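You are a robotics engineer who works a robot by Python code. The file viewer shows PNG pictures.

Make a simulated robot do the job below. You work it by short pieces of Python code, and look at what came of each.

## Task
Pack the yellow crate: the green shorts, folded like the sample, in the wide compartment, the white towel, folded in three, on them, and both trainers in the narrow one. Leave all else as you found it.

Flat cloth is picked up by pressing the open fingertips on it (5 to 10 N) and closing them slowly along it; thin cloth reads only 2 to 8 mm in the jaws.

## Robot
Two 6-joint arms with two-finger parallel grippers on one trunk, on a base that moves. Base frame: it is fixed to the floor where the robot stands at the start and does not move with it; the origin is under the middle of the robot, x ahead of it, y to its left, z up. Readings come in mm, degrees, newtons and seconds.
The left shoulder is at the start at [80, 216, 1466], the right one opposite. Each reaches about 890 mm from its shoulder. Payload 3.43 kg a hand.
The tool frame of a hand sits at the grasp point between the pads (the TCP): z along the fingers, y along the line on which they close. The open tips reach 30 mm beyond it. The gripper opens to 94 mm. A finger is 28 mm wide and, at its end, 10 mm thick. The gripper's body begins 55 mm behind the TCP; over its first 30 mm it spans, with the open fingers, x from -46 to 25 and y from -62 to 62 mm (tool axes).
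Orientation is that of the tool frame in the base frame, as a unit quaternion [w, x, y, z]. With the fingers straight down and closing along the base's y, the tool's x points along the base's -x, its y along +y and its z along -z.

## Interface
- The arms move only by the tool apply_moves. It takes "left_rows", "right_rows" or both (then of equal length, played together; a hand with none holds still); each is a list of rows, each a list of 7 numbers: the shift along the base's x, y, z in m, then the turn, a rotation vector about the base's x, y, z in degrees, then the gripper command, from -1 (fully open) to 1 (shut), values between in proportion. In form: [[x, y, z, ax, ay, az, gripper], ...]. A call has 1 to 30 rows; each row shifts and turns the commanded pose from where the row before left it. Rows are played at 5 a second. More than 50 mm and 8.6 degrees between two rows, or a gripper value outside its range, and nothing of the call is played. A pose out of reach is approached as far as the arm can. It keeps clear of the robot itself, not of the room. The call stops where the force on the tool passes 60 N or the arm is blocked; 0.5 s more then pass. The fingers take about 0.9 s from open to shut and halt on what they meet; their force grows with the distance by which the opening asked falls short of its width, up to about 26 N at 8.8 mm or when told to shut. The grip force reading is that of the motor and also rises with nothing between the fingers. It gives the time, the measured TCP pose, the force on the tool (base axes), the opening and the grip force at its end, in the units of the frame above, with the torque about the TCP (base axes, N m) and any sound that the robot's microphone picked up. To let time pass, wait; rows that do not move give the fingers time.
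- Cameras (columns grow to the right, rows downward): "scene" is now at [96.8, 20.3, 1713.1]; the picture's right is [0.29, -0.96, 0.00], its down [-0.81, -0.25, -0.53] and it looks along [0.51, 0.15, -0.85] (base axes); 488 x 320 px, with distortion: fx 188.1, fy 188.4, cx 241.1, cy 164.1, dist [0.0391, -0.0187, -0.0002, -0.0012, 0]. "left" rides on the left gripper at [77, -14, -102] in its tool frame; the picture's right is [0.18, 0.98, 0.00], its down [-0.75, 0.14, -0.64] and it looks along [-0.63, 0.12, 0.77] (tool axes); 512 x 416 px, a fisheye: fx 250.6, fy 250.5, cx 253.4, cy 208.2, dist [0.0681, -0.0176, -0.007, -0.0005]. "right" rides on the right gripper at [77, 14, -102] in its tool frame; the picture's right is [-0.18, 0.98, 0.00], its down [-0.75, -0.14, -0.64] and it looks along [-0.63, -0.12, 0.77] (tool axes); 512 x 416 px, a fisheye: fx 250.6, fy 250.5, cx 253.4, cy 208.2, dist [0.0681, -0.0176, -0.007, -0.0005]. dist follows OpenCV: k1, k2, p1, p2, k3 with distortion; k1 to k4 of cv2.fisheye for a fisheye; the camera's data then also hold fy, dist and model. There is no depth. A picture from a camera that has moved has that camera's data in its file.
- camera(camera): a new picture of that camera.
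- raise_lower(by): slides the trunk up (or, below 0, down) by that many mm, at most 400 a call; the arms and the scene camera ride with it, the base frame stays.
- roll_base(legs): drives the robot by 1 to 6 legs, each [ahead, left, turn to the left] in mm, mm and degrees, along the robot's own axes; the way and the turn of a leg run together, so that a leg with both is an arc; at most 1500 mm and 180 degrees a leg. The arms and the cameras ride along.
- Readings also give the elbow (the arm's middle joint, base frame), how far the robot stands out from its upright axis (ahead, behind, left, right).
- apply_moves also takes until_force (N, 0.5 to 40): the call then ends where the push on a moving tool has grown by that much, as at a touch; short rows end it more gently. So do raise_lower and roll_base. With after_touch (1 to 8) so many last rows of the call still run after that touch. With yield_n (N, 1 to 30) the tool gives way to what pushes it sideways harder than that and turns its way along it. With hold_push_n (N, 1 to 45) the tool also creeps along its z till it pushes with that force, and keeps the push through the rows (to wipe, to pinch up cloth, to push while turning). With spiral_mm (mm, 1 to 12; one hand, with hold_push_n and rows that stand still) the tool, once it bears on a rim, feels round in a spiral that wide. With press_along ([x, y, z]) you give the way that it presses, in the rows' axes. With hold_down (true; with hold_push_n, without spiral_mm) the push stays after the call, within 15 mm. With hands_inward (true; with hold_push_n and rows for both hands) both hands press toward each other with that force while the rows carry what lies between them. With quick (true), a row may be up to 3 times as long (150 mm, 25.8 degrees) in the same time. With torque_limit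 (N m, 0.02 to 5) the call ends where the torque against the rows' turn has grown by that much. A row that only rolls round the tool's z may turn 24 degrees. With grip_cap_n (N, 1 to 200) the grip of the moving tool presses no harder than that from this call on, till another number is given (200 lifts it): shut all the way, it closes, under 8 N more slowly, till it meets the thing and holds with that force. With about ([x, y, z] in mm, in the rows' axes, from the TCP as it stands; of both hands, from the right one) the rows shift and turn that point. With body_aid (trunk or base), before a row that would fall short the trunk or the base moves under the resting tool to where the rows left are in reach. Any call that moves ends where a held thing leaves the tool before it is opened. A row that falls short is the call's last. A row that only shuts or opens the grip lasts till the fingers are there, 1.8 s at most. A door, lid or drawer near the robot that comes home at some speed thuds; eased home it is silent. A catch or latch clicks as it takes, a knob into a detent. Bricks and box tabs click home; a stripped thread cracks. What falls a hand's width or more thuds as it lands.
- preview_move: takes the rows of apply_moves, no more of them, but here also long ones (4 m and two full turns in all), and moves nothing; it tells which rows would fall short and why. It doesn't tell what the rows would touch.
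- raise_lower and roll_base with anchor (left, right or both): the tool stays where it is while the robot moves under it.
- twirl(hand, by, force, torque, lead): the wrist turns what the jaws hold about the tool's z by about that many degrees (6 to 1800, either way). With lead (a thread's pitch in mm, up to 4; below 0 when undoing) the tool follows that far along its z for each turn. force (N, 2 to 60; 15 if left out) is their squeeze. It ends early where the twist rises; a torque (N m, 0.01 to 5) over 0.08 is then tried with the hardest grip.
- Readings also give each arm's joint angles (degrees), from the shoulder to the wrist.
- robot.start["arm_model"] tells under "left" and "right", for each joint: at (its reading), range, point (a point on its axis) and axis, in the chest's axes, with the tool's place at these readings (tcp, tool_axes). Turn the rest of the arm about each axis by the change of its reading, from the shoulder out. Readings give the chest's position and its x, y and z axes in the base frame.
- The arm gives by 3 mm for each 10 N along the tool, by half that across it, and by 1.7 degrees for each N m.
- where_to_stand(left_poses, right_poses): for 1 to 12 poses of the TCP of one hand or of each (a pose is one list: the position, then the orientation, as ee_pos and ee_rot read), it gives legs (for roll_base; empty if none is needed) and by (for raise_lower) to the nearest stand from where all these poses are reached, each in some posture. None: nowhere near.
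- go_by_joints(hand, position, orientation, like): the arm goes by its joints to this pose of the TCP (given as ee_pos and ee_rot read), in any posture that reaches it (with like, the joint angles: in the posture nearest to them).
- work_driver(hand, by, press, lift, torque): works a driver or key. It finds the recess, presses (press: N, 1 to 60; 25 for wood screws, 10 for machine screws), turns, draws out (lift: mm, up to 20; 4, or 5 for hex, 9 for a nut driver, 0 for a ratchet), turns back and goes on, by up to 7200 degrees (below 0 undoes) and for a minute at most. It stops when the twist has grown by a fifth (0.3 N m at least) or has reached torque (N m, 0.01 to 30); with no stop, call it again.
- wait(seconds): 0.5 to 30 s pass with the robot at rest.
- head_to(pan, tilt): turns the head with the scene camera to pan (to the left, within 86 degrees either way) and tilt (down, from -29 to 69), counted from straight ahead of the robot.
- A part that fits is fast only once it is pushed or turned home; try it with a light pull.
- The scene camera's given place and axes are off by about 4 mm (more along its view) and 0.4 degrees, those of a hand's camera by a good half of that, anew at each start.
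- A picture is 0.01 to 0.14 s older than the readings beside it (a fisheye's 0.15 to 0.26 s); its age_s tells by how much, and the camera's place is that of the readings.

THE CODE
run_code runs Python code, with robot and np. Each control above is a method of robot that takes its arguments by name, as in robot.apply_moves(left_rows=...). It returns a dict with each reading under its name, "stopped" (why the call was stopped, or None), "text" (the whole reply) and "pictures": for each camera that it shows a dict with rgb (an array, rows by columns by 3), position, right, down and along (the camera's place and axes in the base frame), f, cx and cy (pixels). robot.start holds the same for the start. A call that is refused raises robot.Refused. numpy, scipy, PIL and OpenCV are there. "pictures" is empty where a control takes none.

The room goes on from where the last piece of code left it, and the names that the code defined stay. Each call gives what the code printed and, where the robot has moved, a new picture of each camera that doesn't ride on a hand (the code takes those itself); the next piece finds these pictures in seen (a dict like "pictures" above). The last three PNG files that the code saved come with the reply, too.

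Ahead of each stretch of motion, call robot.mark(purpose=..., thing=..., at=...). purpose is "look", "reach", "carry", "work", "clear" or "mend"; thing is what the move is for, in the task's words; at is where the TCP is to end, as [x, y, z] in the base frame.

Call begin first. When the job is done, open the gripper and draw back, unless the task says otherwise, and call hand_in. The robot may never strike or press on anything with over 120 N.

Request:
begin()

```text
The code runs in /workdir/runs/start0.
t: 0.0
left_ee_pos: [421.6, 264.7, 992.1]
left_ee_rot: [0.001, 0.0, 1.0, 0.0]
left_ft_force: [0.0, 0.0, 0.0]
left_ft_torque: [0.0, 0.0, 0.0]
left_width: 93.9
left_grip_force: 0.0
left_joint angles: [8.2, 0.3, 0.0, 113.3, 0.0, -113.5, -8.2]
left_elbow: [118.0, 221.0, 1104.0]
right_ee_pos: [582.2, -166.4, 1013.6]
right_ee_rot: [0.0, 0.0, 1.0, 0.0]
right_ft_force: [0.0, 0.0, 0.0]
right_ft_torque: [0.0, 0.0, 0.0]
right_width: 93.9
right_grip_force: 0.1
right_joint angles: [-5.6, 25.8, 0.0, 82.2, 0.0, -108.0, 5.6]
right_elbow: [270.0, -197.0, 1156.0]
trunk travel left (down, up): [-798.0, 42.0]
robot x, y, heading: [-4.2, -1.3, -0.1]
stands out: [630.0, 400.0, 360.0, 360.0]
chest position: [0.3, -0.0, 1466.2]
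chest axes: [[1.0, 0.0, -0.0002], [0.0, 1.0, 0.0], [0.0002, 0.0, 1.0]]
head pan, tilt: [16.9, 58.1]
at 0 s; pictures: scene
```

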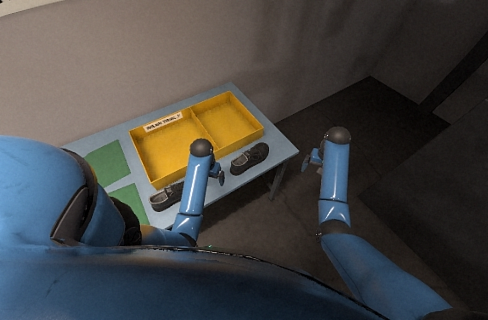

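```python
import numpy as np, cv2
from PIL import Image
print(robot.start.keys())
print(robot.start['text'])
print(robot.start['arm_model'])
def save(p,name,s=2):
    im=Image.fromarray(p['rgb']); im=im.resize((im.width*s,im.height*s),Image.LANCZOS); im.save(name)
for c in ['scene','left','right']:
    r=robot.camera(camera=c)
    p=r['pictures'][c]
    print(c,{k:v for k,v in p.items() if k!='rgb'})
    save(p,c+'.png',3 if c=='scene' else 2)
```

```text
dict_keys(['stopped', 'text', 't', 'left_ee_pos', 'left_ee_rot', 'left_ft_force', 'left_ft_torque', 'left_width', 'left_grip_force', 'left_joint angles', 'left_elbow', 'right_ee_pos', 'right_ee_rot', 'right_ft_force', 'right_ft_torque', 'right_width', 'right_grip_force', 'right_joint angles', 'right_elbow', 'trunk travel left (down, up)', 'robot x, y, heading', 'stands out', 'chest position', 'chest axes', 'head pan, tilt', 'pictures', 'arm_model'])
t: 0.0
left_ee_pos: [421.6, 264.7, 992.1]
left_ee_rot: [0.001, 0.0, 1.0, 0.0]
left_ft_force: [0.0, 0.0, 0.0]
left_ft_torque: [0.0, 0.0, 0.0]
left_width: 93.9
left_grip_force: 0.0
left_joint angles: [8.2, 0.3, 0.0, 113.3, 0.0, -113.5, -8.2]
left_elbow: [118.0, 221.0, 1104.0]
right_ee_pos: [582.2, -166.4, 1013.6]
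right_ee_rot: [0.0, 0.0, 1.0, 0.0]
right_ft_force: [0.0, 0.0, 0.0]
right_ft_torque: [0.0, 0.0, 0.0]
right_width: 93.9
right_grip_force: 0.1
right_joint angles: [-5.6, 25.8, 0.0, 82.2, 0.0, -108.0, 5.6]
right_elbow: [270.0, -197.0, 1156.0]
trunk travel left (down, up): [-798.0, 42.0]
robot x, y, heading: [-4.2, -1.3, -0.1]
stands out: [630.0, 400.0, 360.0, 360.0]
chest position: [0.3, -0.0, 1466.2]
chest axes: [[1.0, 0.0, -0.0002], [0.0, 1.0, 0.0], [0.0002, 0.0, 1.0]]
head pan, tilt: [16.9, 58.1]
{'left': {'at': [8.15, 0.29, 0.0, 113.32, -0.04, -113.53, -8.16], 'range': [[-107.0, 107.0], [-66.0, 124.0], [0.0, 0.0], [2.0, 147.0], [-164.0, 164.0], [-115.0, 115.0], [-172.0, 172.0]], 'point': [[79.6, 215.6, 102.1], [79.7, 215.6, 0.2], [80.2, 215.7, -108.5], [118.2, 221.1, -362.0], [225.0, 236.4, -355.2], [420.9, 264.5, -268.7], [421.0, 264.5, -338.7]], 'axis': [[-0.0002, 0.0, 1.0], [0.1418, -0.9899, 0.0], [0.0, 0.0, 0.0], [0.1418, -0.9899, 0.0], [-0.907, -0.1299, -0.4007], [0.142, -0.9899, -0.0006], [-0.0015, -0.0008, 1.0]], 'slides': [False, False, False, False, False, False, False], 'tcp': [421.2, 264.6, -473.7], 'tool_axes': [[-1.0, -0.0001, -0.0015], [-0.0001, 1.0, 0.0008], [0.0015, 0.0008, -1.0]]}, 'right': {'at': [-5.59, 25.78, 0.0, 82.19, 0.02, -107.99, 5.59], 'range': [[-107.0, 107.0], [-66.0, 124.0], [0.0, 0.0], [2.0, 147.0], [-164.0, 164.0], [-115.0, 115.0], [-172.0, 172.0]], 'point': [[79.6, -215.7, 102.1], [79.7, -215.7, 0.2], [126.8, -211.0, -97.7], [269.8, -197.0, -310.0], [377.3, -186.5, -313.8], [581.8, -166.5, -247.1], [581.8, -166.5, -317.1]], 'axis': [[0.0002, 0.0, -1.0], [0.0975, -0.9952, 0.0], [0.0, 0.0, 0.0], [0.0975, -0.9952, 0.0], [0.9466, 0.0927, 0.3088], [0.0976, -0.9952, -0.0003], [0.0, 0.0002, -1.0]], 'slides': [False, False, False, False, False, False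, False], 'tcp': [581.8, -166.4, -452.1], 'tool_axes': [[-1.0, -0.0001, 0.0], [-0.0001, 1.0, 0.0002], [0.0, 0.0002, -1.0]]}}
scene {'position': array([  96.8,   20.3, 1713.1]), 'right': array([ 0.2907, -0.9568,  0.    ]), 'down': array([-0.8124, -0.2468, -0.5284]), 'along': array([ 0.5055,  0.1536, -0.849 ]), 'f': 188.1, 'cx': 241.1, 'cy': 164.1, 'fy': 188.4, 'dist': array([ 0.0391, -0.0187, -0.0002, -0.0012,  0.    ]), 'model': 'radial', 'age_s': 0.083}
left {'position': array([ 344.7,  250.1, 1094.7]), 'right': array([-1.837e-01,  9.830e-01,  3.000e-04]), 'down': array([0.7523, 0.1405, 0.6437]), 'along': array([ 0.6326,  0.1185, -0.7654]), 'f': 250.6, 'cx': 253.4, 'cy': 208.2, 'fy': 250.5, 'dist': array([ 0.0681, -0.0176, -0.007 , -0.0005]), 'model': 'fisheye', 'age_s': 0.165}
right {'position': array([ 506.8, -151.6, 1116.1]), 'right': array([1.845e-01, 9.828e-01, 5.000e-04]), 'down': array([ 0.7531, -0.1417,  0.6424]), 'along': array([ 0.6315, -0.1181, -0.7663]), 'f': 250.6, 'cx': 253.4, 'cy': 208.2, 'fy': 250.5, 'dist': array([ 0.0681, -0.0176, -0.007 , -0.0005]), 'model': 'fisheye', 'age_s': 0.228}
at 0 s; pictures: scene.png, left.png, right.png
```

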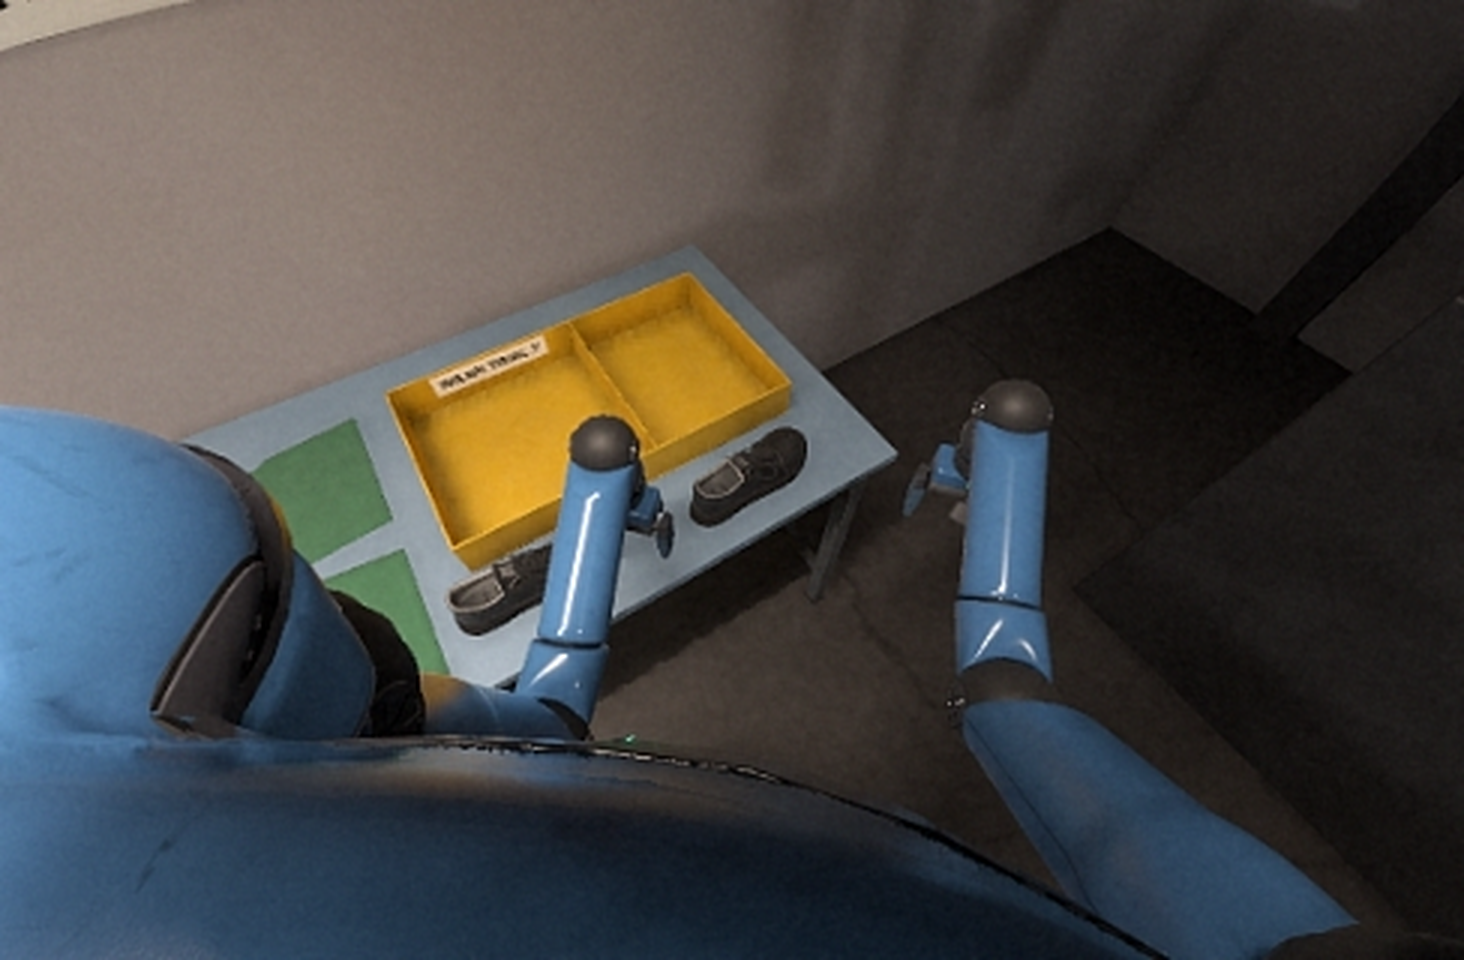

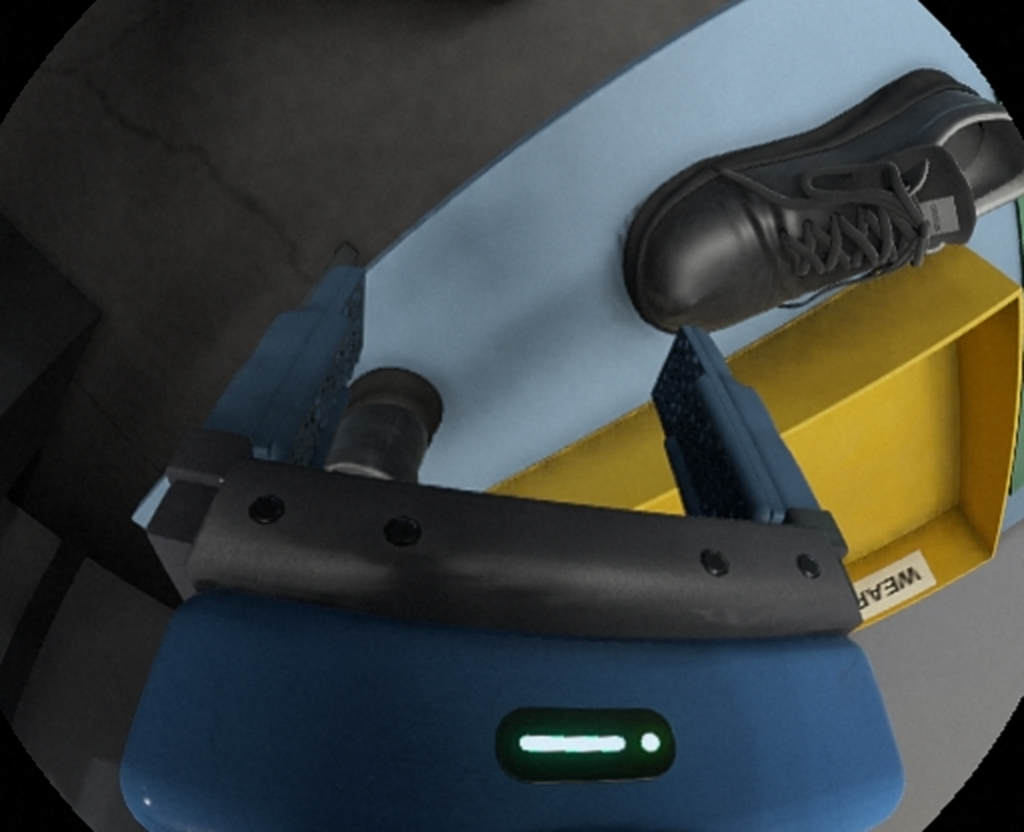

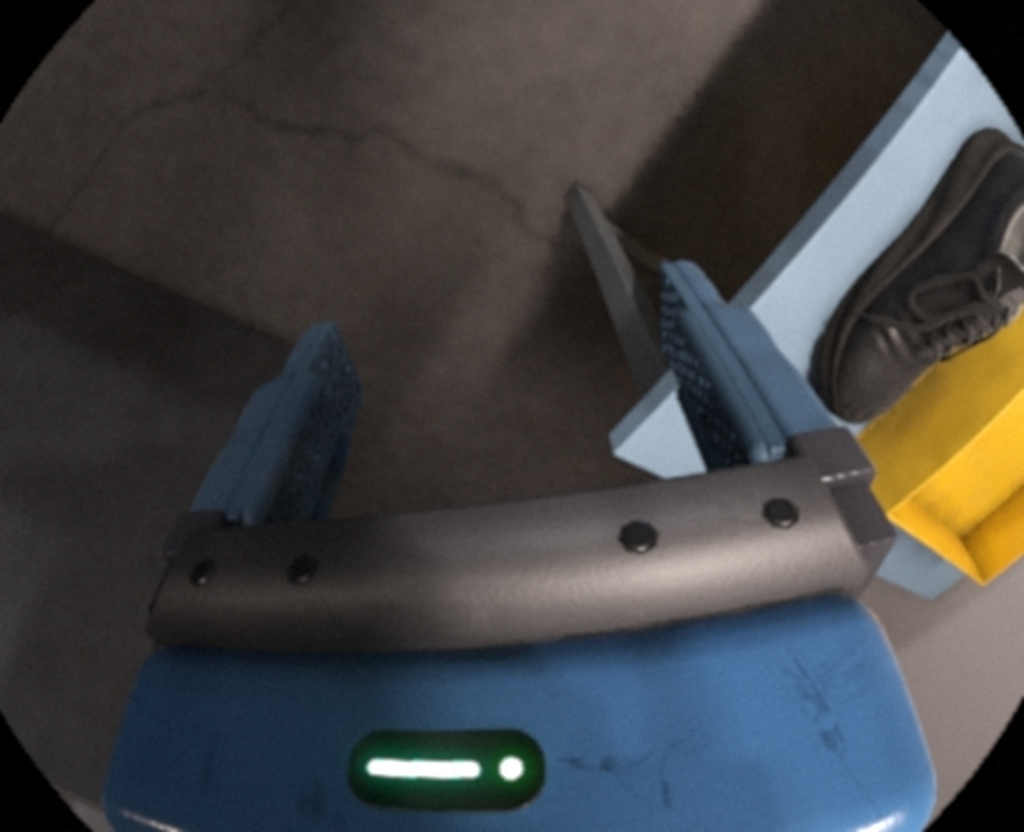

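```python
P0={c:robot.camera(camera=c)['pictures'][c] for c in ['scene','left','right']}
robot.mark(purpose="look",thing="the table with the shorts, towel and sample",at=[421.6,264.7,992.1])
r=robot.head_to(pan=62,tilt=40)
print(r['text'])
p=robot.camera(camera='scene')['pictures']['scene']; P1=p
save(p,'scene.png',3)
```

```text
t: 1.5
left_ee_pos: [421.6, 264.7, 992.1]
left_ee_rot: [0.001, 0.0, 1.0, 0.0]
left_ft_force: [0.0, -0.1, 0.0]
left_ft_torque: [0.01, 0.0, 0.0]
left_width: 93.9
left_grip_force: 0.1
left_joint angles: [8.2, 0.3, 0.0, 113.3, 0.0, -113.5, -8.2]
left_elbow: [118.0, 221.0, 1104.0]
right_ee_pos: [582.2, -166.4, 1013.6]
right_ee_rot: [0.0, 0.0, 1.0, 0.0]
right_ft_force: [-0.1, 0.0, 0.0]
right_ft_torque: [-0.01, 0.0, 0.01]
right_width: 93.9
right_grip_force: 0.1
right_joint angles: [-5.6, 25.8, 0.0, 82.2, 0.0, -108.0, 5.6]
right_elbow: [270.0, -197.0, 1156.0]
trunk travel left (down, up): [-798.0, 42.0]
robot x, y, heading: [-4.2, -1.3, -0.1]
stands out: [630.0, 400.0, 360.0, 360.0]
chest position: [0.3, 0.1, 1466.2]
chest axes: [[1.0, 0.0, -0.0002], [0.0, 1.0, -0.0001], [0.0002, 0.0001, 1.0]]
head pan, tilt: [62.0, 40.1]
at 2 s; pictures: scene, scene.png
```

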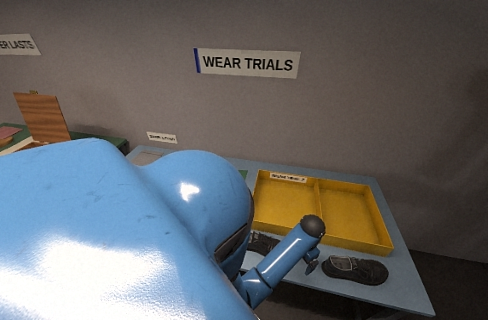

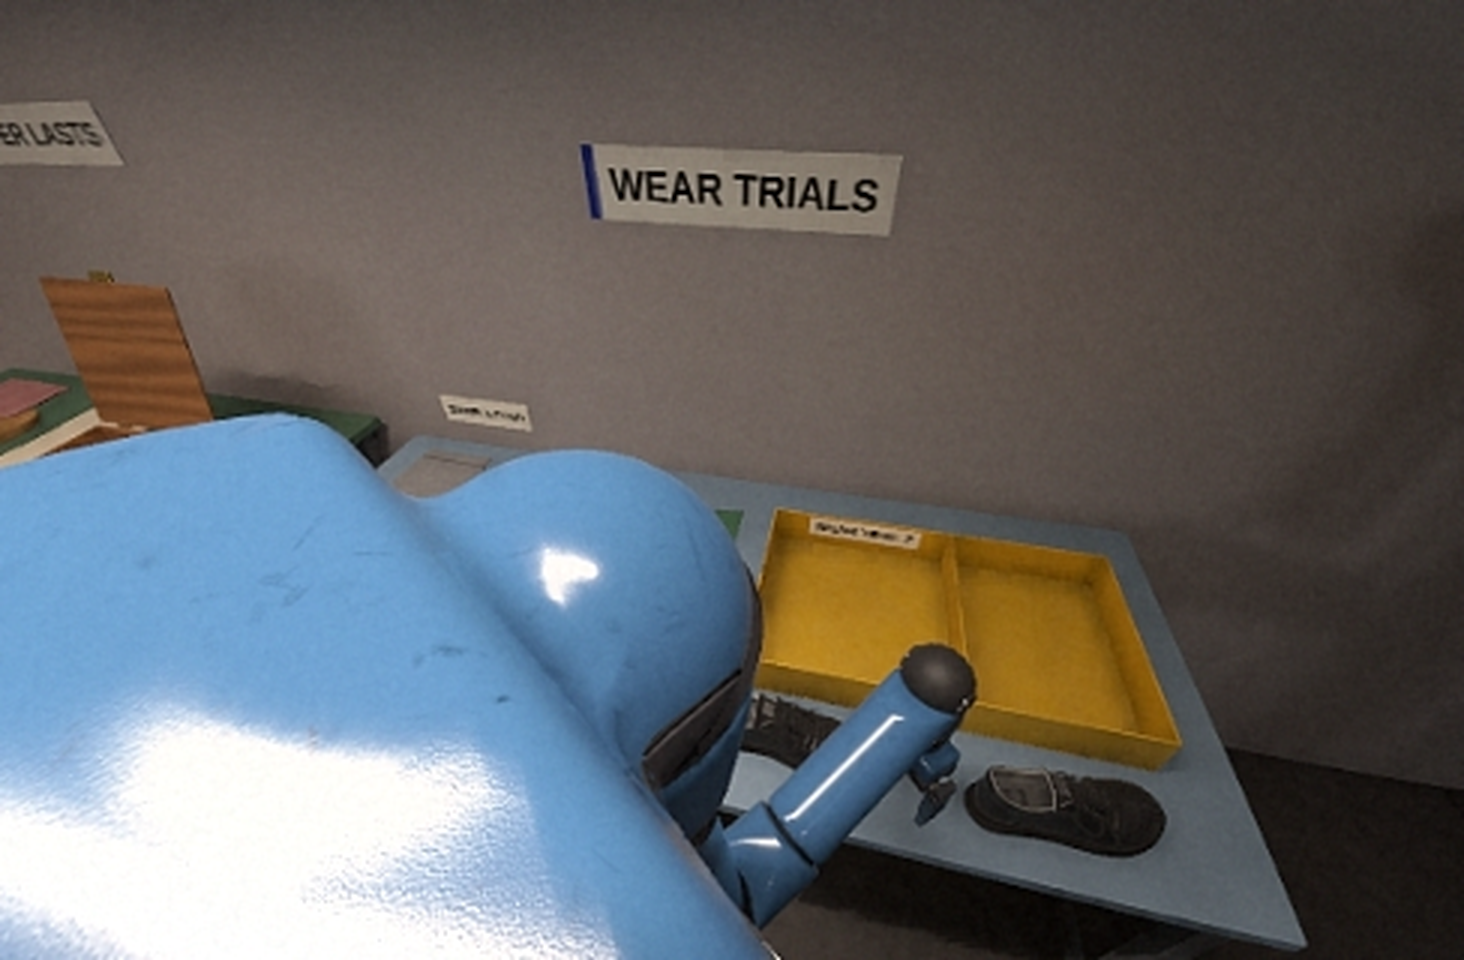

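```python
def ray(p,u,v):
    K=np.array([[p['f'],0,p['cx']],[0,p.get('fy',p['f']),p['cy']],[0,0,1.]])
    pt=np.array([[[u,v]]],float)
    if p['model']=='fisheye':
        x=(u-p['cx'])/p['f']; y=(v-p['cy'])/p['fy']; td=np.hypot(x,y); k=p['dist']; th=td
        for _ in range(30):
            f=th*(1+k[0]*th**2+k[1]*th**4+k[2]*th**6+k[3]*th**8)-td
            df=1+3*k[0]*th**2+5*k[1]*th**4+7*k[2]*th**6+9*k[3]*th**8
            th-=f/df
        s=np.sin(th)/max(td,1e-9); d=np.array([x*s,y*s,np.cos(th)])
    else:
        n=cv2.undistortPointsIter(pt,K,np.array(p['dist'],float),None,None,(3,100,1e-9))[0,0]; d=np.array([n[0],n[1],1.])
    w=d[0]*np.array(p['right'])+d[1]*np.array(p['down'])+d[2]*np.array(p['along'])
    return np.array(p['position'],float), w/np.linalg.norm(w)
def onz(p,u,v,z):
    o,d=ray(p,u,v); return o+d*(z-o[2])/d[2]
def proj(p,X):
    X=np.atleast_2d(np.array(X,float))-p['position']
    c=np.stack([X@p['right'],X@p['down'],X@p['along']],-1); k=p['dist']
    if p['model']=='fisheye':
        r=np.hypot(c[:,0],c[:,1]); th=np.arctan2(r,c[:,2]); td=th*(1+k[0]*th**2+k[1]*th**4+k[2]*th**6+k[3]*th**8)
        x=c[:,0]/np.maximum(r,1e-9)*td; y=c[:,1]/np.maximum(r,1e-9)*td
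        bad=th>1.35
    else:
        x0=c[:,0]/c[:,2]; y0=c[:,1]/c[:,2]; r2=x0**2+y0**2; f=1+k[0]*r2+k[1]*r2**2+k[4]*r2**3
        x=x0*f+2*k[2]*x0*y0+k[3]*(r2+2*x0**2); y=y0*f+k[2]*(r2+2*y0**2)+2*k[3]*x0*y0
        bad=(c[:,2]<=0)|(r2>3.2)
    o=np.stack([x*p['f']+p['cx'],y*p['fy']+p['cy']],-1); o[bad]=-1000
    return o
def tri(obs):
    A=np.zeros((3,3));b=np.zeros(3);R=[]
    for p,u,v in obs:
        o,d=ray(p,u,v); M=np.eye(3)-np.outer(d,d); A+=M;b+=M@o;R.append((o,M))
    X=np.linalg.solve(A,b); return X,[round(float(np.linalg.norm(M@(X-o))),1) for o,M in R]
np.set_printoptions(precision=1,suppress=True)
def U(u,v,s): return ((u+.5)/s-.5,(v+.5)/s-.5)
S,L,R_=P0['scene'],P0['left'],P0['right']
print('corner near right',tri([(S,*U(897,455,3)),(R_,*U(613,452,2)),(L,*U(133,517,2)),(P1,*U(1305,946,3))]))
print('crate near left top',tri([(S,*U(453,549,3)),(L,*U(1019,291,2))]))
print('crate near right top',tri([(S,*U(790,383,3)),(R_,*U(893,515,2)),(P1,*U(1181,744,3))]))
print('crate far right top',tri([(S,*U(689,273,3)),(R_,*U(985,583,2)),(P1,*U(1106,556,3))]))
print('crate far left top',tri([(S,*U(387,393,3)),(L,*U(994,556,2)),(P1,*U(777,509,3))]))
```

```text
corner near right (array([ 837.2, -116.5,  789.4]), [3.0, 2.5, 1.9, 5.6])
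crate near left top (array([356. , 545.6, 905.2]), [1.0, 1.0])
crate near right top (array([860.1, 121.1, 900.2]), [3.2, 3.8, 5.8])
crate far right top (array([1122.7,  418.8,  893.2]), [5.4, 5.0, 7.6])
crate far left top (array([609.4, 844.4, 901. ]), [5.5, 5.2, 6.4])
at 2 s; pictures: none, as the robot has not moved
```

```python
for z in (790,800,810):
  print(z)
  for n,(p,u,v,s) in dict(nr=(S,897,455,3),nr1=(P1,1305,946,3),fr=(S,692,245,3),fr1=(P1,1128,531,3),fl=(P1,417,436,3),near=(S,480,690,3),near2=(L,745,0,2),near3=(L,366,266,2),near4=(R_,963,50,2),near5=(R_,748,310,2), cb=(S,789,408,3), cb1=(P1,1158,770,3), cl=(S,472,570,3), cl2=(L,960,243,2)).items():
    print('  ',n,onz(p,*U(u,v,s),z))
print(tri([(S,*U(472,570,3)),(L,*U(960,243,2))]))
print(tri([(S,*U(692,245,3)),(P1,*U(1128,531,3)),(R_,*U(932,598,2))]))
```

```text
790
   nr [ 833.5 -117.9  790. ]
   nr1 [ 843.9 -116.8  790. ]
   fr [1355.4  491.   790. ]
   fr1 [1385.8  494.   790. ]
   fl [ -71.9 1723.1  790. ]
   near [187.6 448.3 790. ]
   near2 [274.4 371.5 790. ]
   near3 [486.1 182.1 790. ]
   near4 [497.2 184.3 790. ]
   near5 [704.2   0.  790. ]
   cb [890.2 117.7 790. ]
   cb1 [896.2 119.7 790. ]
   cl [365.  566.4 790. ]
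   cl2 [356.4 613.2 790. ]
800
   nr [ 825.6 -116.5  800. ]
   nr1 [ 835.8 -114.8  800. ]
   fr [1341.8  485.9  800. ]
   fr1 [1372.   489.6  800. ]
   fl [ -70.4 1705.8  800. ]
   near [186.6 443.7 800. ]
   near2 [276.7 367.5 800. ]
   near3 [481.4 184.3 800. ]
   near4 [497.5 174.  800. ]
   near5 [698.2  -4.6 800. ]
   cb [881.6 116.7 800. ]
   cb1 [887.5 119.3 800. ]
   cl [362.1 560.5 800. ]
   cl2 [356.  601.3 800. ]
810
   nr [ 817.6 -115.   810. ]
   nr1 [ 827.6 -112.7  810. ]
   fr [1328.2  480.8  810. ]
   fr1 [1358.1  485.2  810. ]
   fl [ -68.9 1688.4  810. ]
   near [185.6 439.  810. ]
   near2 [279.  363.6 810. ]
   near3 [476.8 186.5 810. ]
   near4 [497.8 163.7 810. ]
   near5 [692.1  -9.3 810. ]
   cb [873.  115.6 810. ]
   cb1 [878.8 118.8 810. ]
   cl [359.2 554.5 810. ]
   cl2 [355.6 589.4 810. ]
(array([350. , 529.7, 856.7]), [4.6, 4.6])
(array([1348.2,  487.4,  802.5]), [5.8, 12.3, 7.0])
at 2 s; pictures: none, as the robot has not moved
```

```python
a=np.radians(49.3); N=np.array([np.cos(a),np.sin(a),0]); T=np.array([-np.sin(a),np.cos(a),0])
def tn(X): X=np.array(X); return np.array([X@N,X@T,X[2]])
for n,(p,u,v,s) in dict(s1=(S,355,419,3),s2=(S,392,520,3),s3=(S,403,549,3),s4=(S,449,676,3),s5=(S,252,472,3),s6=(S,312,565,3),samp=(P1,428,455,3),samp2=(P1,492,460,3),samp3=(P1,395,485,3),sh1=(S,470,630,3),sh2=(S,700,525,3),sh2t=(S,805,440,3)).items():
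    print('  ',n,tn(onz(p,*U(u,v,s),795)))
print(robot.where_to_stand(left_poses=[[*(N*1000+T*400+[0,0,820]),0,-np.sin(a/2),np.cos(a/2),0]],right_poses=[[*(N*1000+T*200+[0,0,820]),0,-np.sin(a/2),np.cos(a/2),0]]))
```

```text
s1 [1118.3  177.4  795. ]
   s2 [839.3 180.4 795. ]
   s3 [769.2 180.4 795. ]
   s4 [507.1 182.5 795. ]
   s5 [1087.6  374.2  795. ]
   s6 [822.2 320.8 795. ]
   samp [1177.5 1084.8  795. ]
   samp2 [1195.6  901.   795. ]
   samp3 [1041.4 1087.1  795. ]
   sh1 [561.6 130.4 795. ]
   sh2 [ 526.7 -291.3  795. ]
   sh2t [ 580.6 -573.2  795. ]
{'stopped': None, 'text': 'legs: None\nby: None', 'legs': None, 'by': None, 'pictures': {}}
at 2 s; pictures: scene
```

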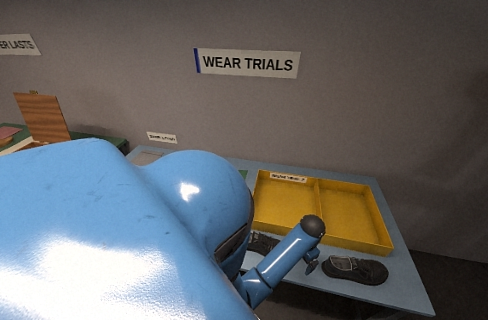

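```python
def leg_to(cur,xy,head):
    x,y,h=cur; th=np.radians(head-h); h=np.radians(h)
    d=np.array(xy[:2])-[x,y]; d=np.array([[np.cos(h),np.sin(h)],[-np.sin(h),np.cos(h)]])@d
    if abs(th)>1e-4:
        V=np.array([[np.sin(th),-(1-np.cos(th))],[1-np.cos(th),np.sin(th)]])/th; d=np.linalg.solve(V,d)
    return [float(d[0]),float(d[1]),float(np.degrees(th))]
lg=leg_to([-4.2,-1.3,-0.1],N*20+T*420,49.3); print(lg)
robot.mark(purpose="reach",thing="the green shorts",at=[float(v) for v in N*442+T*685+[0,0,992]])
r=robot.roll_base(legs=[lg]); print(r['text'])
r=robot.head_to(pan=5,tilt=48)
P2={c:robot.camera(camera=c)['pictures'][c] for c in ['scene','left','right']}
for c in P2: save(P2[c],c+'.png',3 if c=='scene' else 2)
```

```text
[-157.8170554079938, 401.6912892121019, 49.4]
t: 5.0
left_ee_pos: [-229.6, 776.8, 992.3]
left_ee_rot: [0.0, -0.42, 0.907, 0.001]
left_ft_force: [-0.7, 0.2, 0.6]
left_ft_torque: [-0.02, -0.22, -0.12]
left_width: 93.9
left_grip_force: 0.1
left_joint angles: [8.2, 0.3, 0.0, 113.3, 0.0, -113.5, -8.2]
left_elbow: [-394.0, 518.0, 1104.0]
right_ee_pos: [203.0, 620.0, 1013.1]
right_ee_rot: [-0.001, -0.419, 0.908, 0.0]
right_ft_force: [0.2, -0.2, 0.8]
right_ft_torque: [-0.03, 0.08, -0.08]
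right_width: 93.9
right_grip_force: 0.0
right_joint angles: [-5.6, 25.8, 0.0, 82.2, 0.0, -108.0, 5.6]
right_elbow: [23.0, 363.0, 1156.0]
trunk travel left (down, up): [-798.0, 42.0]
robot x, y, heading: [-301.9, 284.8, 49.7]
stands out: [630.0, 380.0, 320.0, 370.0]
chest position: [-299.8, 284.1, 1466.2]
chest axes: [[0.6473, 0.7622, -0.0007], [-0.7622, 0.6473, 0.0016], [0.0017, -0.0005, 1.0]]
head pan, tilt: [62.0, 40.0]
at 7 s; pictures: scene, scene.png, left.png, right.png
```

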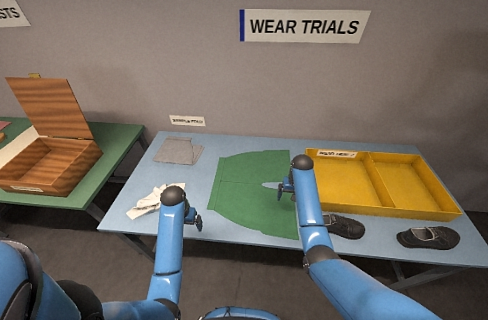

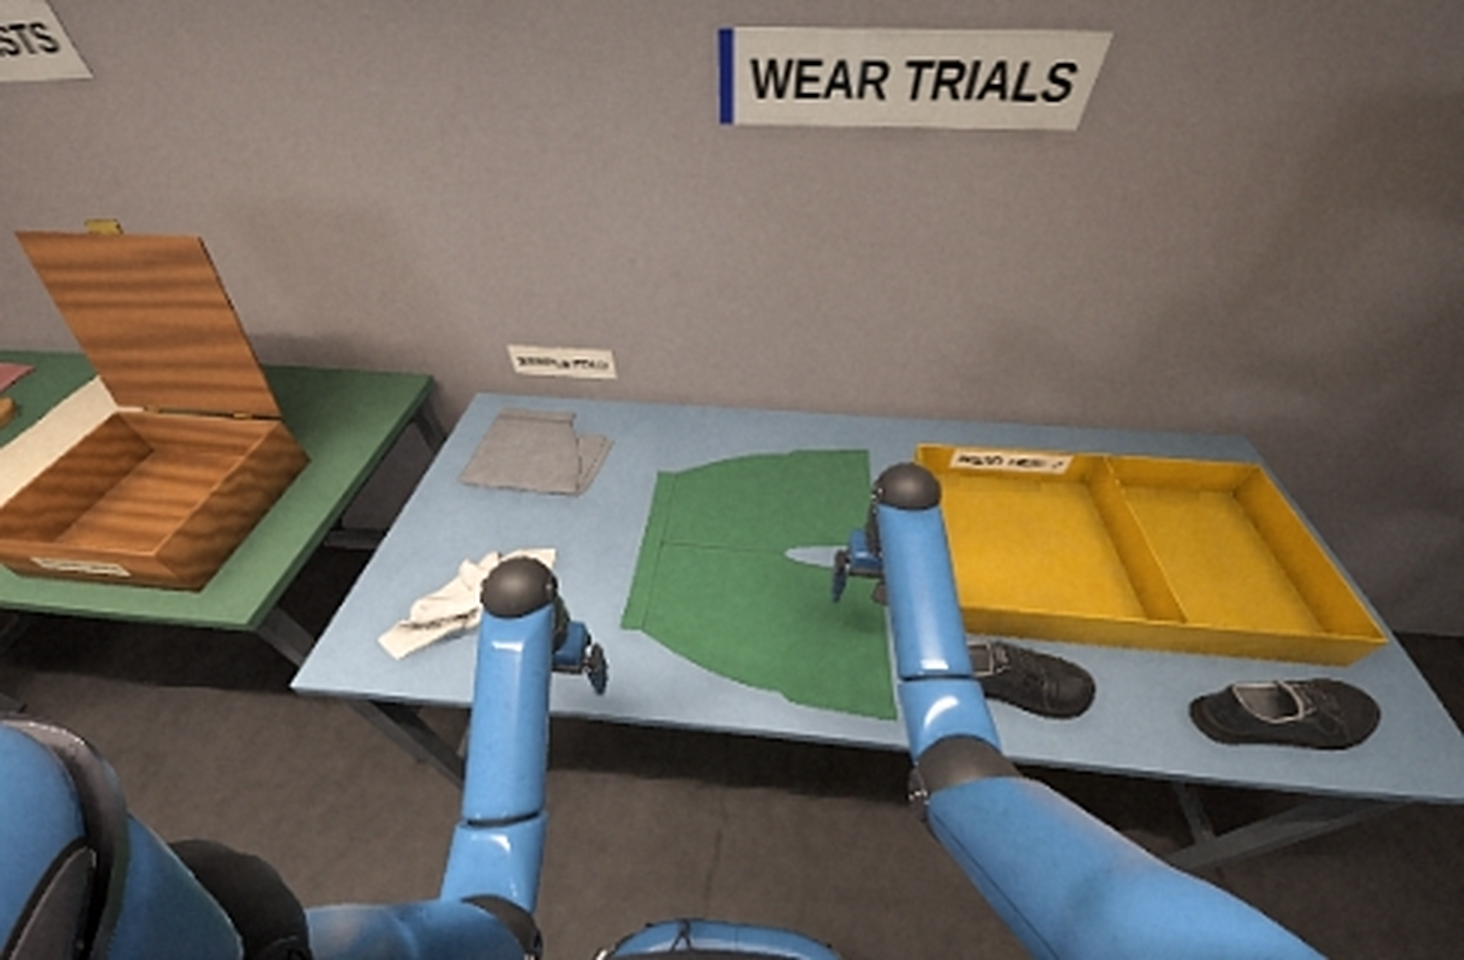

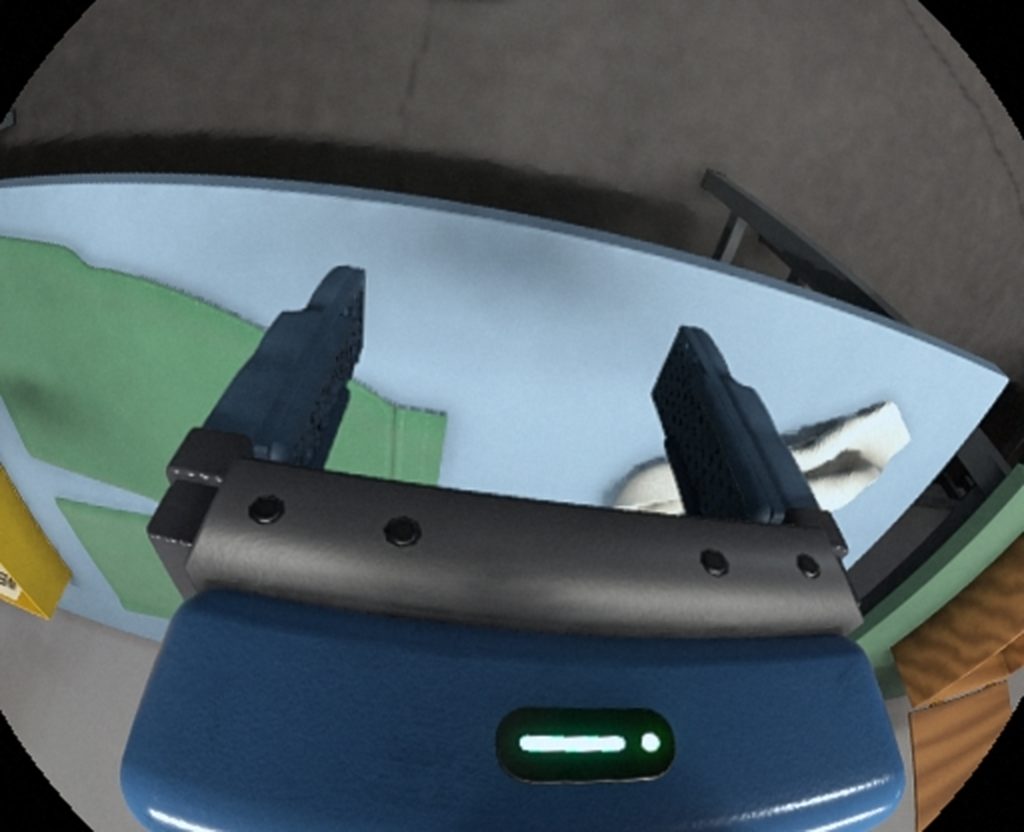

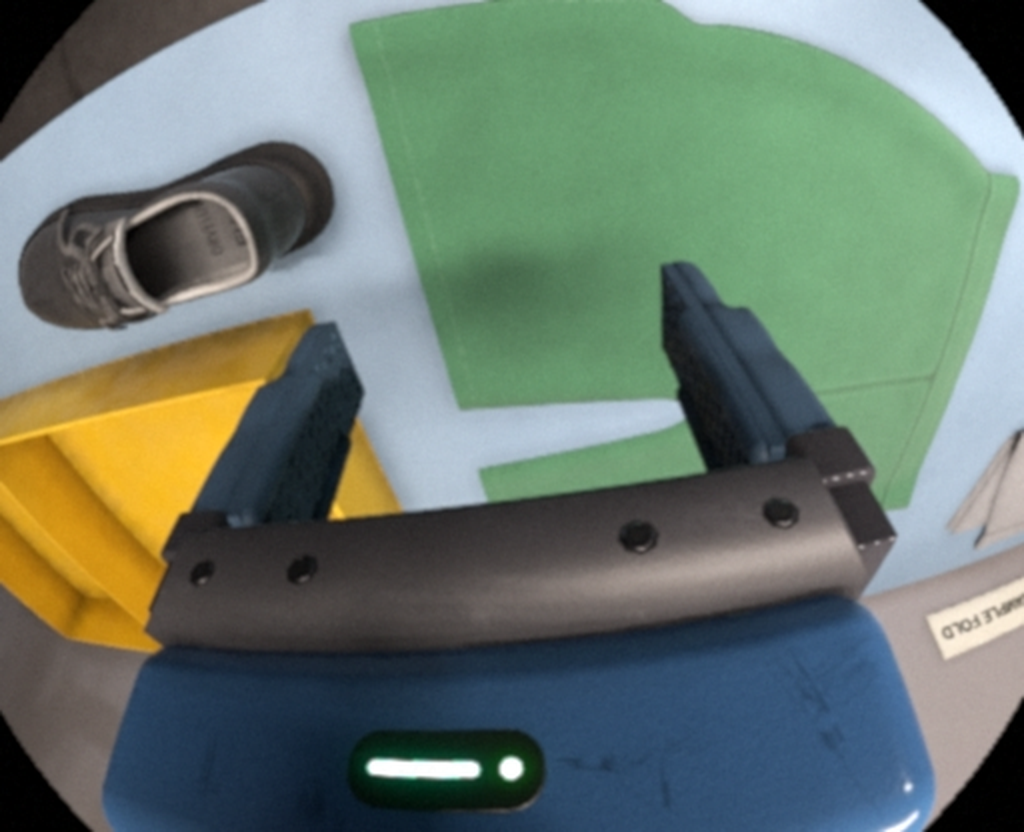

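```python
def grab(c,n=6):
    ps=[robot.camera(camera=c)['pictures'][c] for _ in range(n)]
    p=dict(ps[-1]); p['rgb']=np.clip(np.mean([q['rgb'].astype(float) for q in ps],0)+.5,0,255).astype(np.uint8); return p
def W(n,t,z): return N*n+T*t+np.array([0,0,z],float)
def ortho(p,n0,n1,t0,t1,z,s=1.0,name=None,grid=100,gain=1.0,pts=None):
    # up = +n, left = +t ; s px per mm
    h=int((n1-n0)*s); w=int((t1-t0)*s)
    nn=n1-(np.arange(h)+.5)/s; tt=t1-(np.arange(w)+.5)/s
    NN,TT=np.meshgrid(nn,tt,indexing='ij')
    X=NN[...,None]*N+TT[...,None]*T+np.array([0,0,z])
    uv=proj(p,X.reshape(-1,3)).reshape(h,w,2).astype(np.float32)
    im=cv2.remap(p['rgb'],uv[...,0],uv[...,1],cv2.INTER_CUBIC)
    im=np.clip(im.astype(float)*gain,0,255).astype(np.uint8)
    if grid:
        ov=im.copy()
        for n in range(int(np.ceil(n0/grid))*grid,int(n1)+1,grid):
            y=int((n1-n)*s); cv2.line(ov,(0,y),(w,y),(255,0,0),1)
        for t in range(int(np.ceil(t0/grid))*grid,int(t1)+1,grid):
            x=int((t1-t)*s); cv2.line(ov,(x,0),(x,h),(255,0,0),1)
        im=cv2.addWeighted(ov,.3,im,.7,0)
        for n in range(int(np.ceil(n0/grid))*grid,int(n1)+1,grid):
            cv2.putText(im,str(n),(2,int((n1-n)*s)-2),0,.45,(255,255,0),1)
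        for t in range(int(np.ceil(t0/grid))*grid,int(t1)+1,grid):
            cv2.putText(im,str(t),(int((t1-t)*s)+2,12),0,.45,(255,255,0),1)
    if pts is not None:
        for q in pts: cv2.circle(im,(int((t1-q[1])*s),int((n1-q[0])*s)),4,(255,0,255),1)
    if name: Image.fromarray(im).save(name)
    return im
P2={c:grab(c,10) for c in ['scene','left','right']}
S,L,R_=P2['scene'],P2['left'],P2['right']
for n,o in dict(hem_near=[(S,*U(895,719,3)),(R_,*U(351,25,2))],waist_near=[(S,*U(621,627,3)),(R_,*U(1018,178,2)),(L,*U(447,413,2))],waist_far=[(S,*U(658,472,3)),(R_,*U(907,507,2))],
   hem_in=[(R_,*U(461,409,2)),(L,*U(29,454,2))],hem_in2=[(R_,*U(480,469,2)),(L,*U(56,498,2))],hem_far=[(S,*U(868,450,3)),(L,*U(123,608,2))],corner=[(S,*U(291,685,3)),(L,*U(1008,377,2))],notch=[(S,*U(779,692,3)),(R_,*U(697,22,2)),(L,*U(90,264,2))]).items():
    X,e=tri(o); print(n,tn(X),e)
ortho(S,400,1300,-750,1200,797,0.8,'o1.png')
ortho(S,900,1280,780,1160,800,2.5,'o2.png',grid=50)
```

```text
hem_near [488.6 188.5 825.2] [0.8, 0.8]
waist_near [609.1 663.3 806.6] [8.1, 2.9, 6.2]
waist_far [988.6 655.2 821.7] [1.7, 1.7]
hem_in [768.9 182.  799.7] [2.5, 2.5]
hem_in2 [848.2 181.7 795. ] [0.3, 0.3]
hem_far [1125.6  176.6  802.4] [2.4, 2.4]
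corner [ 454.1 1164.1  819.1] [2.1, 2.1]
notch [519.5 374.5 800.4] [7.0, 4.5, 4.2]
at 7 s; pictures: o1.png, o2.png
```

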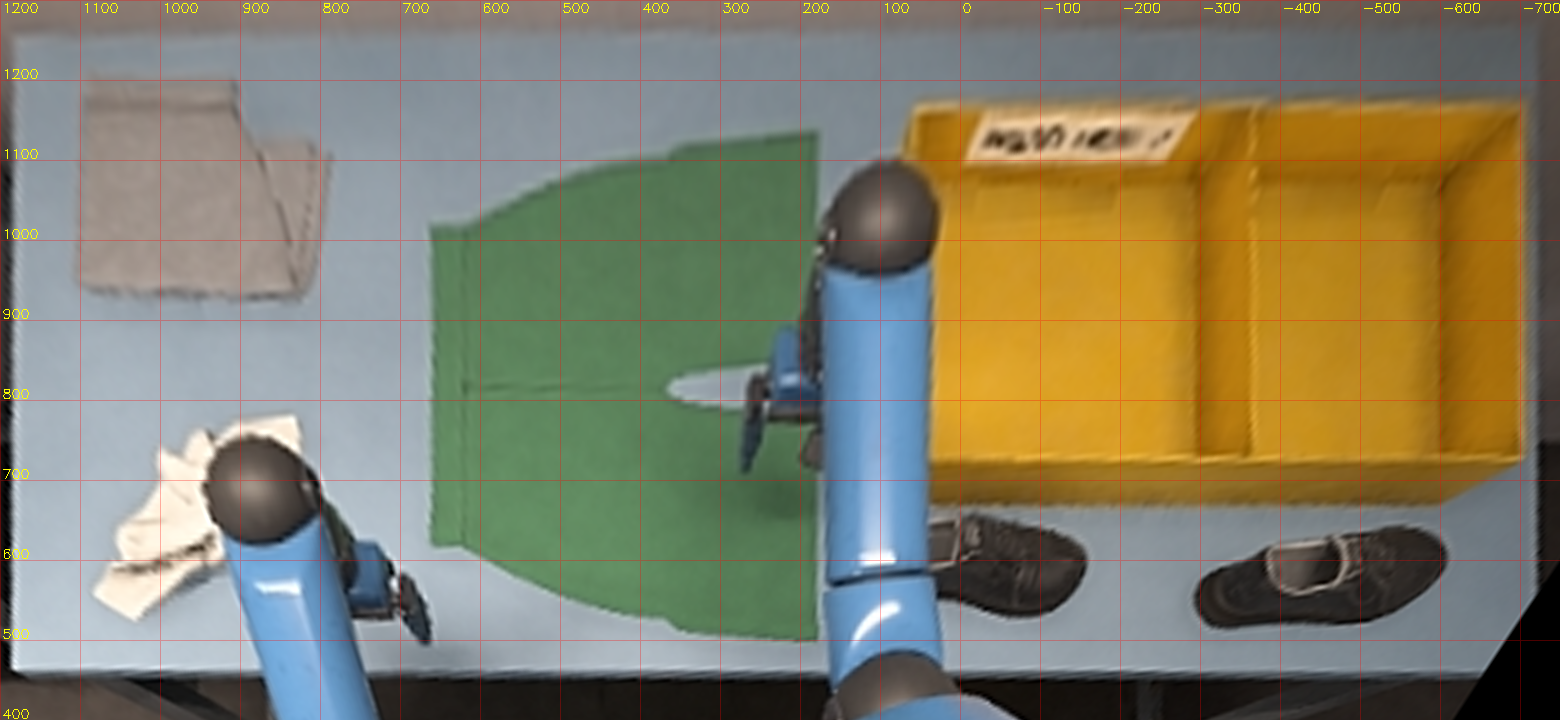

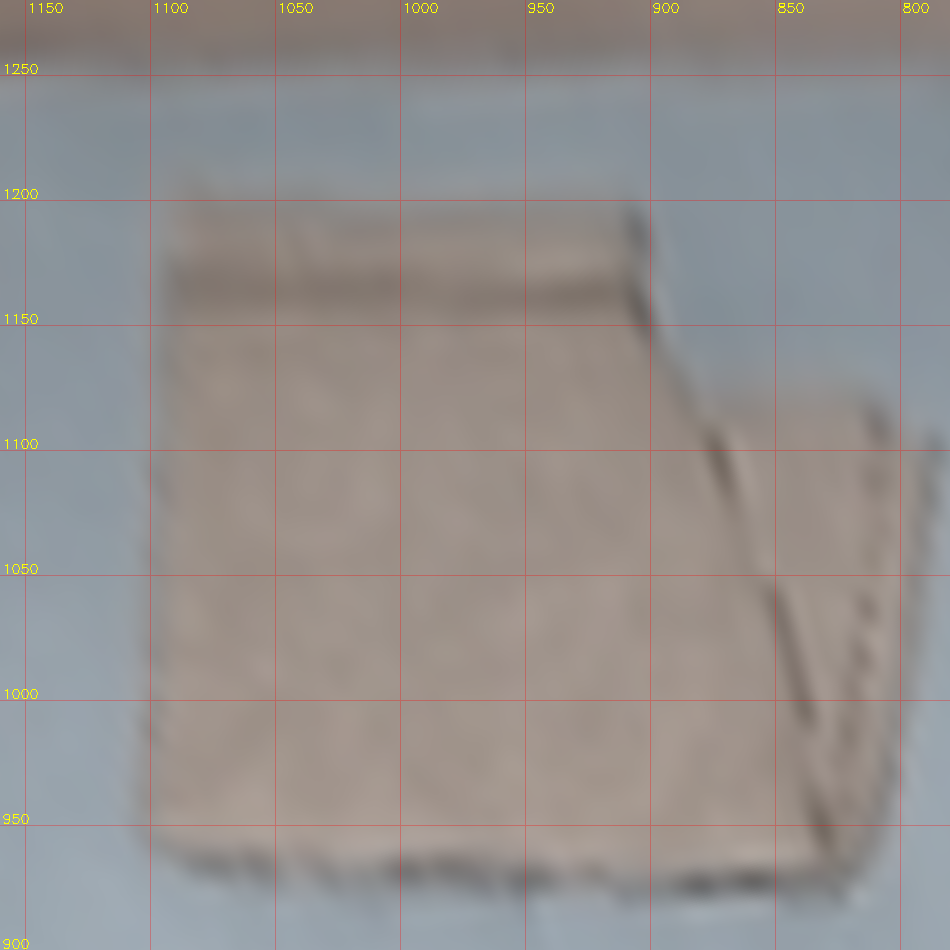

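```python
from scipy.spatial.transform import Rotation as Rot
def Rtool(yaw=0,tilt=0,tdir=0):
    # yaw: turn about vertical from 'closing along t, camera toward robot'; tilt: fingers lean toward table direction tdir (0=+n, 90=+t)
    R0=np.stack([-N,T,[0,0,-1.]],1)
    R=Rot.from_rotvec([0,0,np.radians(yaw)]).as_matrix()@R0
    d=np.cos(np.radians(tdir))*N+np.sin(np.radians(tdir))*T
    ax=np.cross([0,0,-1.],d)
    return Rot.from_rotvec(ax*np.radians(tilt)).as_matrix()@R
def quat(R):
    q=Rot.from_matrix(R).as_quat(); return [float(q[3]),float(q[0]),float(q[1]),float(q[2])]
def qR(q): return Rot.from_quat([q[1],q[2],q[3],q[0]]).as_matrix()
def pose(n,t,z,R): return [float(v) for v in W(n,t,z)]+quat(R)
for n in (800,850,900,950,1000,1050,1100):
  for tilt in (0,20,40):
    r=robot.where_to_stand(right_poses=[pose(n,200,825,Rtool(0,tilt))]); print(n,tilt,r['legs'],r['by'])
```

```text
800 0 [[225.0, 0.0, 0.0]] -200.0
800 20 [[150.0, 0.0, 0.0]] -200.0
800 40 [[75.0, 0.0, 0.0]] -300.0
850 0 [[300.0, 0.0, 0.0]] -200.0
850 20 [[225.0, 0.0, 0.0]] -200.0
850 40 [[150.0, 0.0, 0.0]] -200.0
900 0 [[300.0, 0.0, 0.0]] -200.0
900 20 [[225.0, 0.0, 0.0]] -300.0
900 40 [[150.0, 0.0, 0.0]] -300.0
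950 0 [[300.0, 0.0, 0.0], [0.0, 0.0, 15.0]] -200.0
950 20 [[300.0, 0.0, 0.0]] -200.0
950 40 [[225.0, 0.0, 0.0]] -300.0
1000 0 [[300.0, 0.0, 0.0], [0.0, 0.0, 15.0]] -200.0
1000 20 [[300.0, 0.0, 0.0]] -300.0
1000 40 [[300.0, 0.0, 0.0]] -200.0
1050 0 [[300.0, 0.0, 0.0], [0.0, 0.0, 15.0]] -300.0
1050 20 [[300.0, 0.0, 0.0], [0.0, 0.0, 15.0]] -300.0
1050 40 [[300.0, 0.0, 0.0]] -300.0
1100 0 [[300.0, 0.0, 0.0], [0.0, 0.0, 15.0]] -400.0
1100 20 [[300.0, 0.0, 0.0], [0.0, 0.0, 15.0]] -400.0
1100 40 [[300.0, 0.0, 0.0], [0.0, 0.0, 15.0]] -300.0
at 7 s; pictures: scene
```

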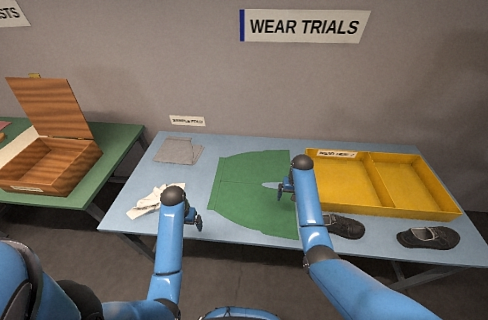

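```python
for n,t in ((500,1300),(500,1500),(500,1700),(500,-700),(-900,420),(1200,200),(1300,200),(1150,200)):
    r=robot.where_to_stand(left_poses=[pose(n,t,1025,Rtool(0,0))]); print(n,t,r['legs'],r['by'])
for z in (0,150,300,500,800):
    print(z,tn(onz(S,*U(720,920,3),z)),tn(onz(S,*U(600,955,3),z)),tn(onz(S,*U(838,955,3),z)),tn(onz(L,*U(470,2,2),z)))
print(tn([-301.9,284.8,0]), tn(S['position']))
L0=P0['left']
for z in (0,150,300): print(onz(L0,*U(440,28,2),z))
im=np.clip(S['rgb'][200:320,60:488].astype(float)**0.7*6,0,255).astype(np.uint8)
Image.fromarray(im).resize((428*4,480),Image.LANCZOS).save('a.png')
Image.fromarray(S['rgb'][110:175,140:220]).resize((80*12,65*12),Image.BICUBIC).save('b.png')
```

```text
500 1300 [[75.0, 300.0, 0.0]] 0.0
500 1500 [[150.0, 450.0, 0.0]] 0.0
500 1700 [[150.0, 675.0, 0.0]] 0.0
500 -700 [[75.0, -825.0, 0.0], [0.0, 0.0, -30.0]] 0.0
-900 420 [[-300.0, -300.0, 0.0], [0.0, 0.0, 60.0]] 0.0
1200 200 None None
1300 200 None None
1150 200 [[300.0, -150.0, 0.0], [0.0, 0.0, -90.0]] -100.0
0 [291.3 448.1   0. ] [200.6 721.8   0. ] [253.2 165.5   0. ] [264.4 575.8   0. ]
150 [277.1 445.9 150. ] [194.3 695.8 150. ] [242.4 187.9 150. ] [277.8 588.4 150. ]
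300 [263.  443.8 300. ] [188.  669.9 300. ] [231.5 210.3 300. ] [291.1 601.  300. ]
500 [244.1 440.9 500. ] [179.7 635.3 500. ] [217.1 240.1 500. ] [308.9 617.7 500. ]
800 [215.8 436.5 800. ] [167.1 583.4 800. ] [195.4 284.8 800. ] [335.6 642.8 800. ]
[ 19.  414.6   0. ] [ 128.4  423.  1726.4]
[307.6 111.1   0. ]
[312.7 130.2 150. ]
[317.8 149.2 300. ]
at 7 s; pictures: scene, a.png, b.png
```

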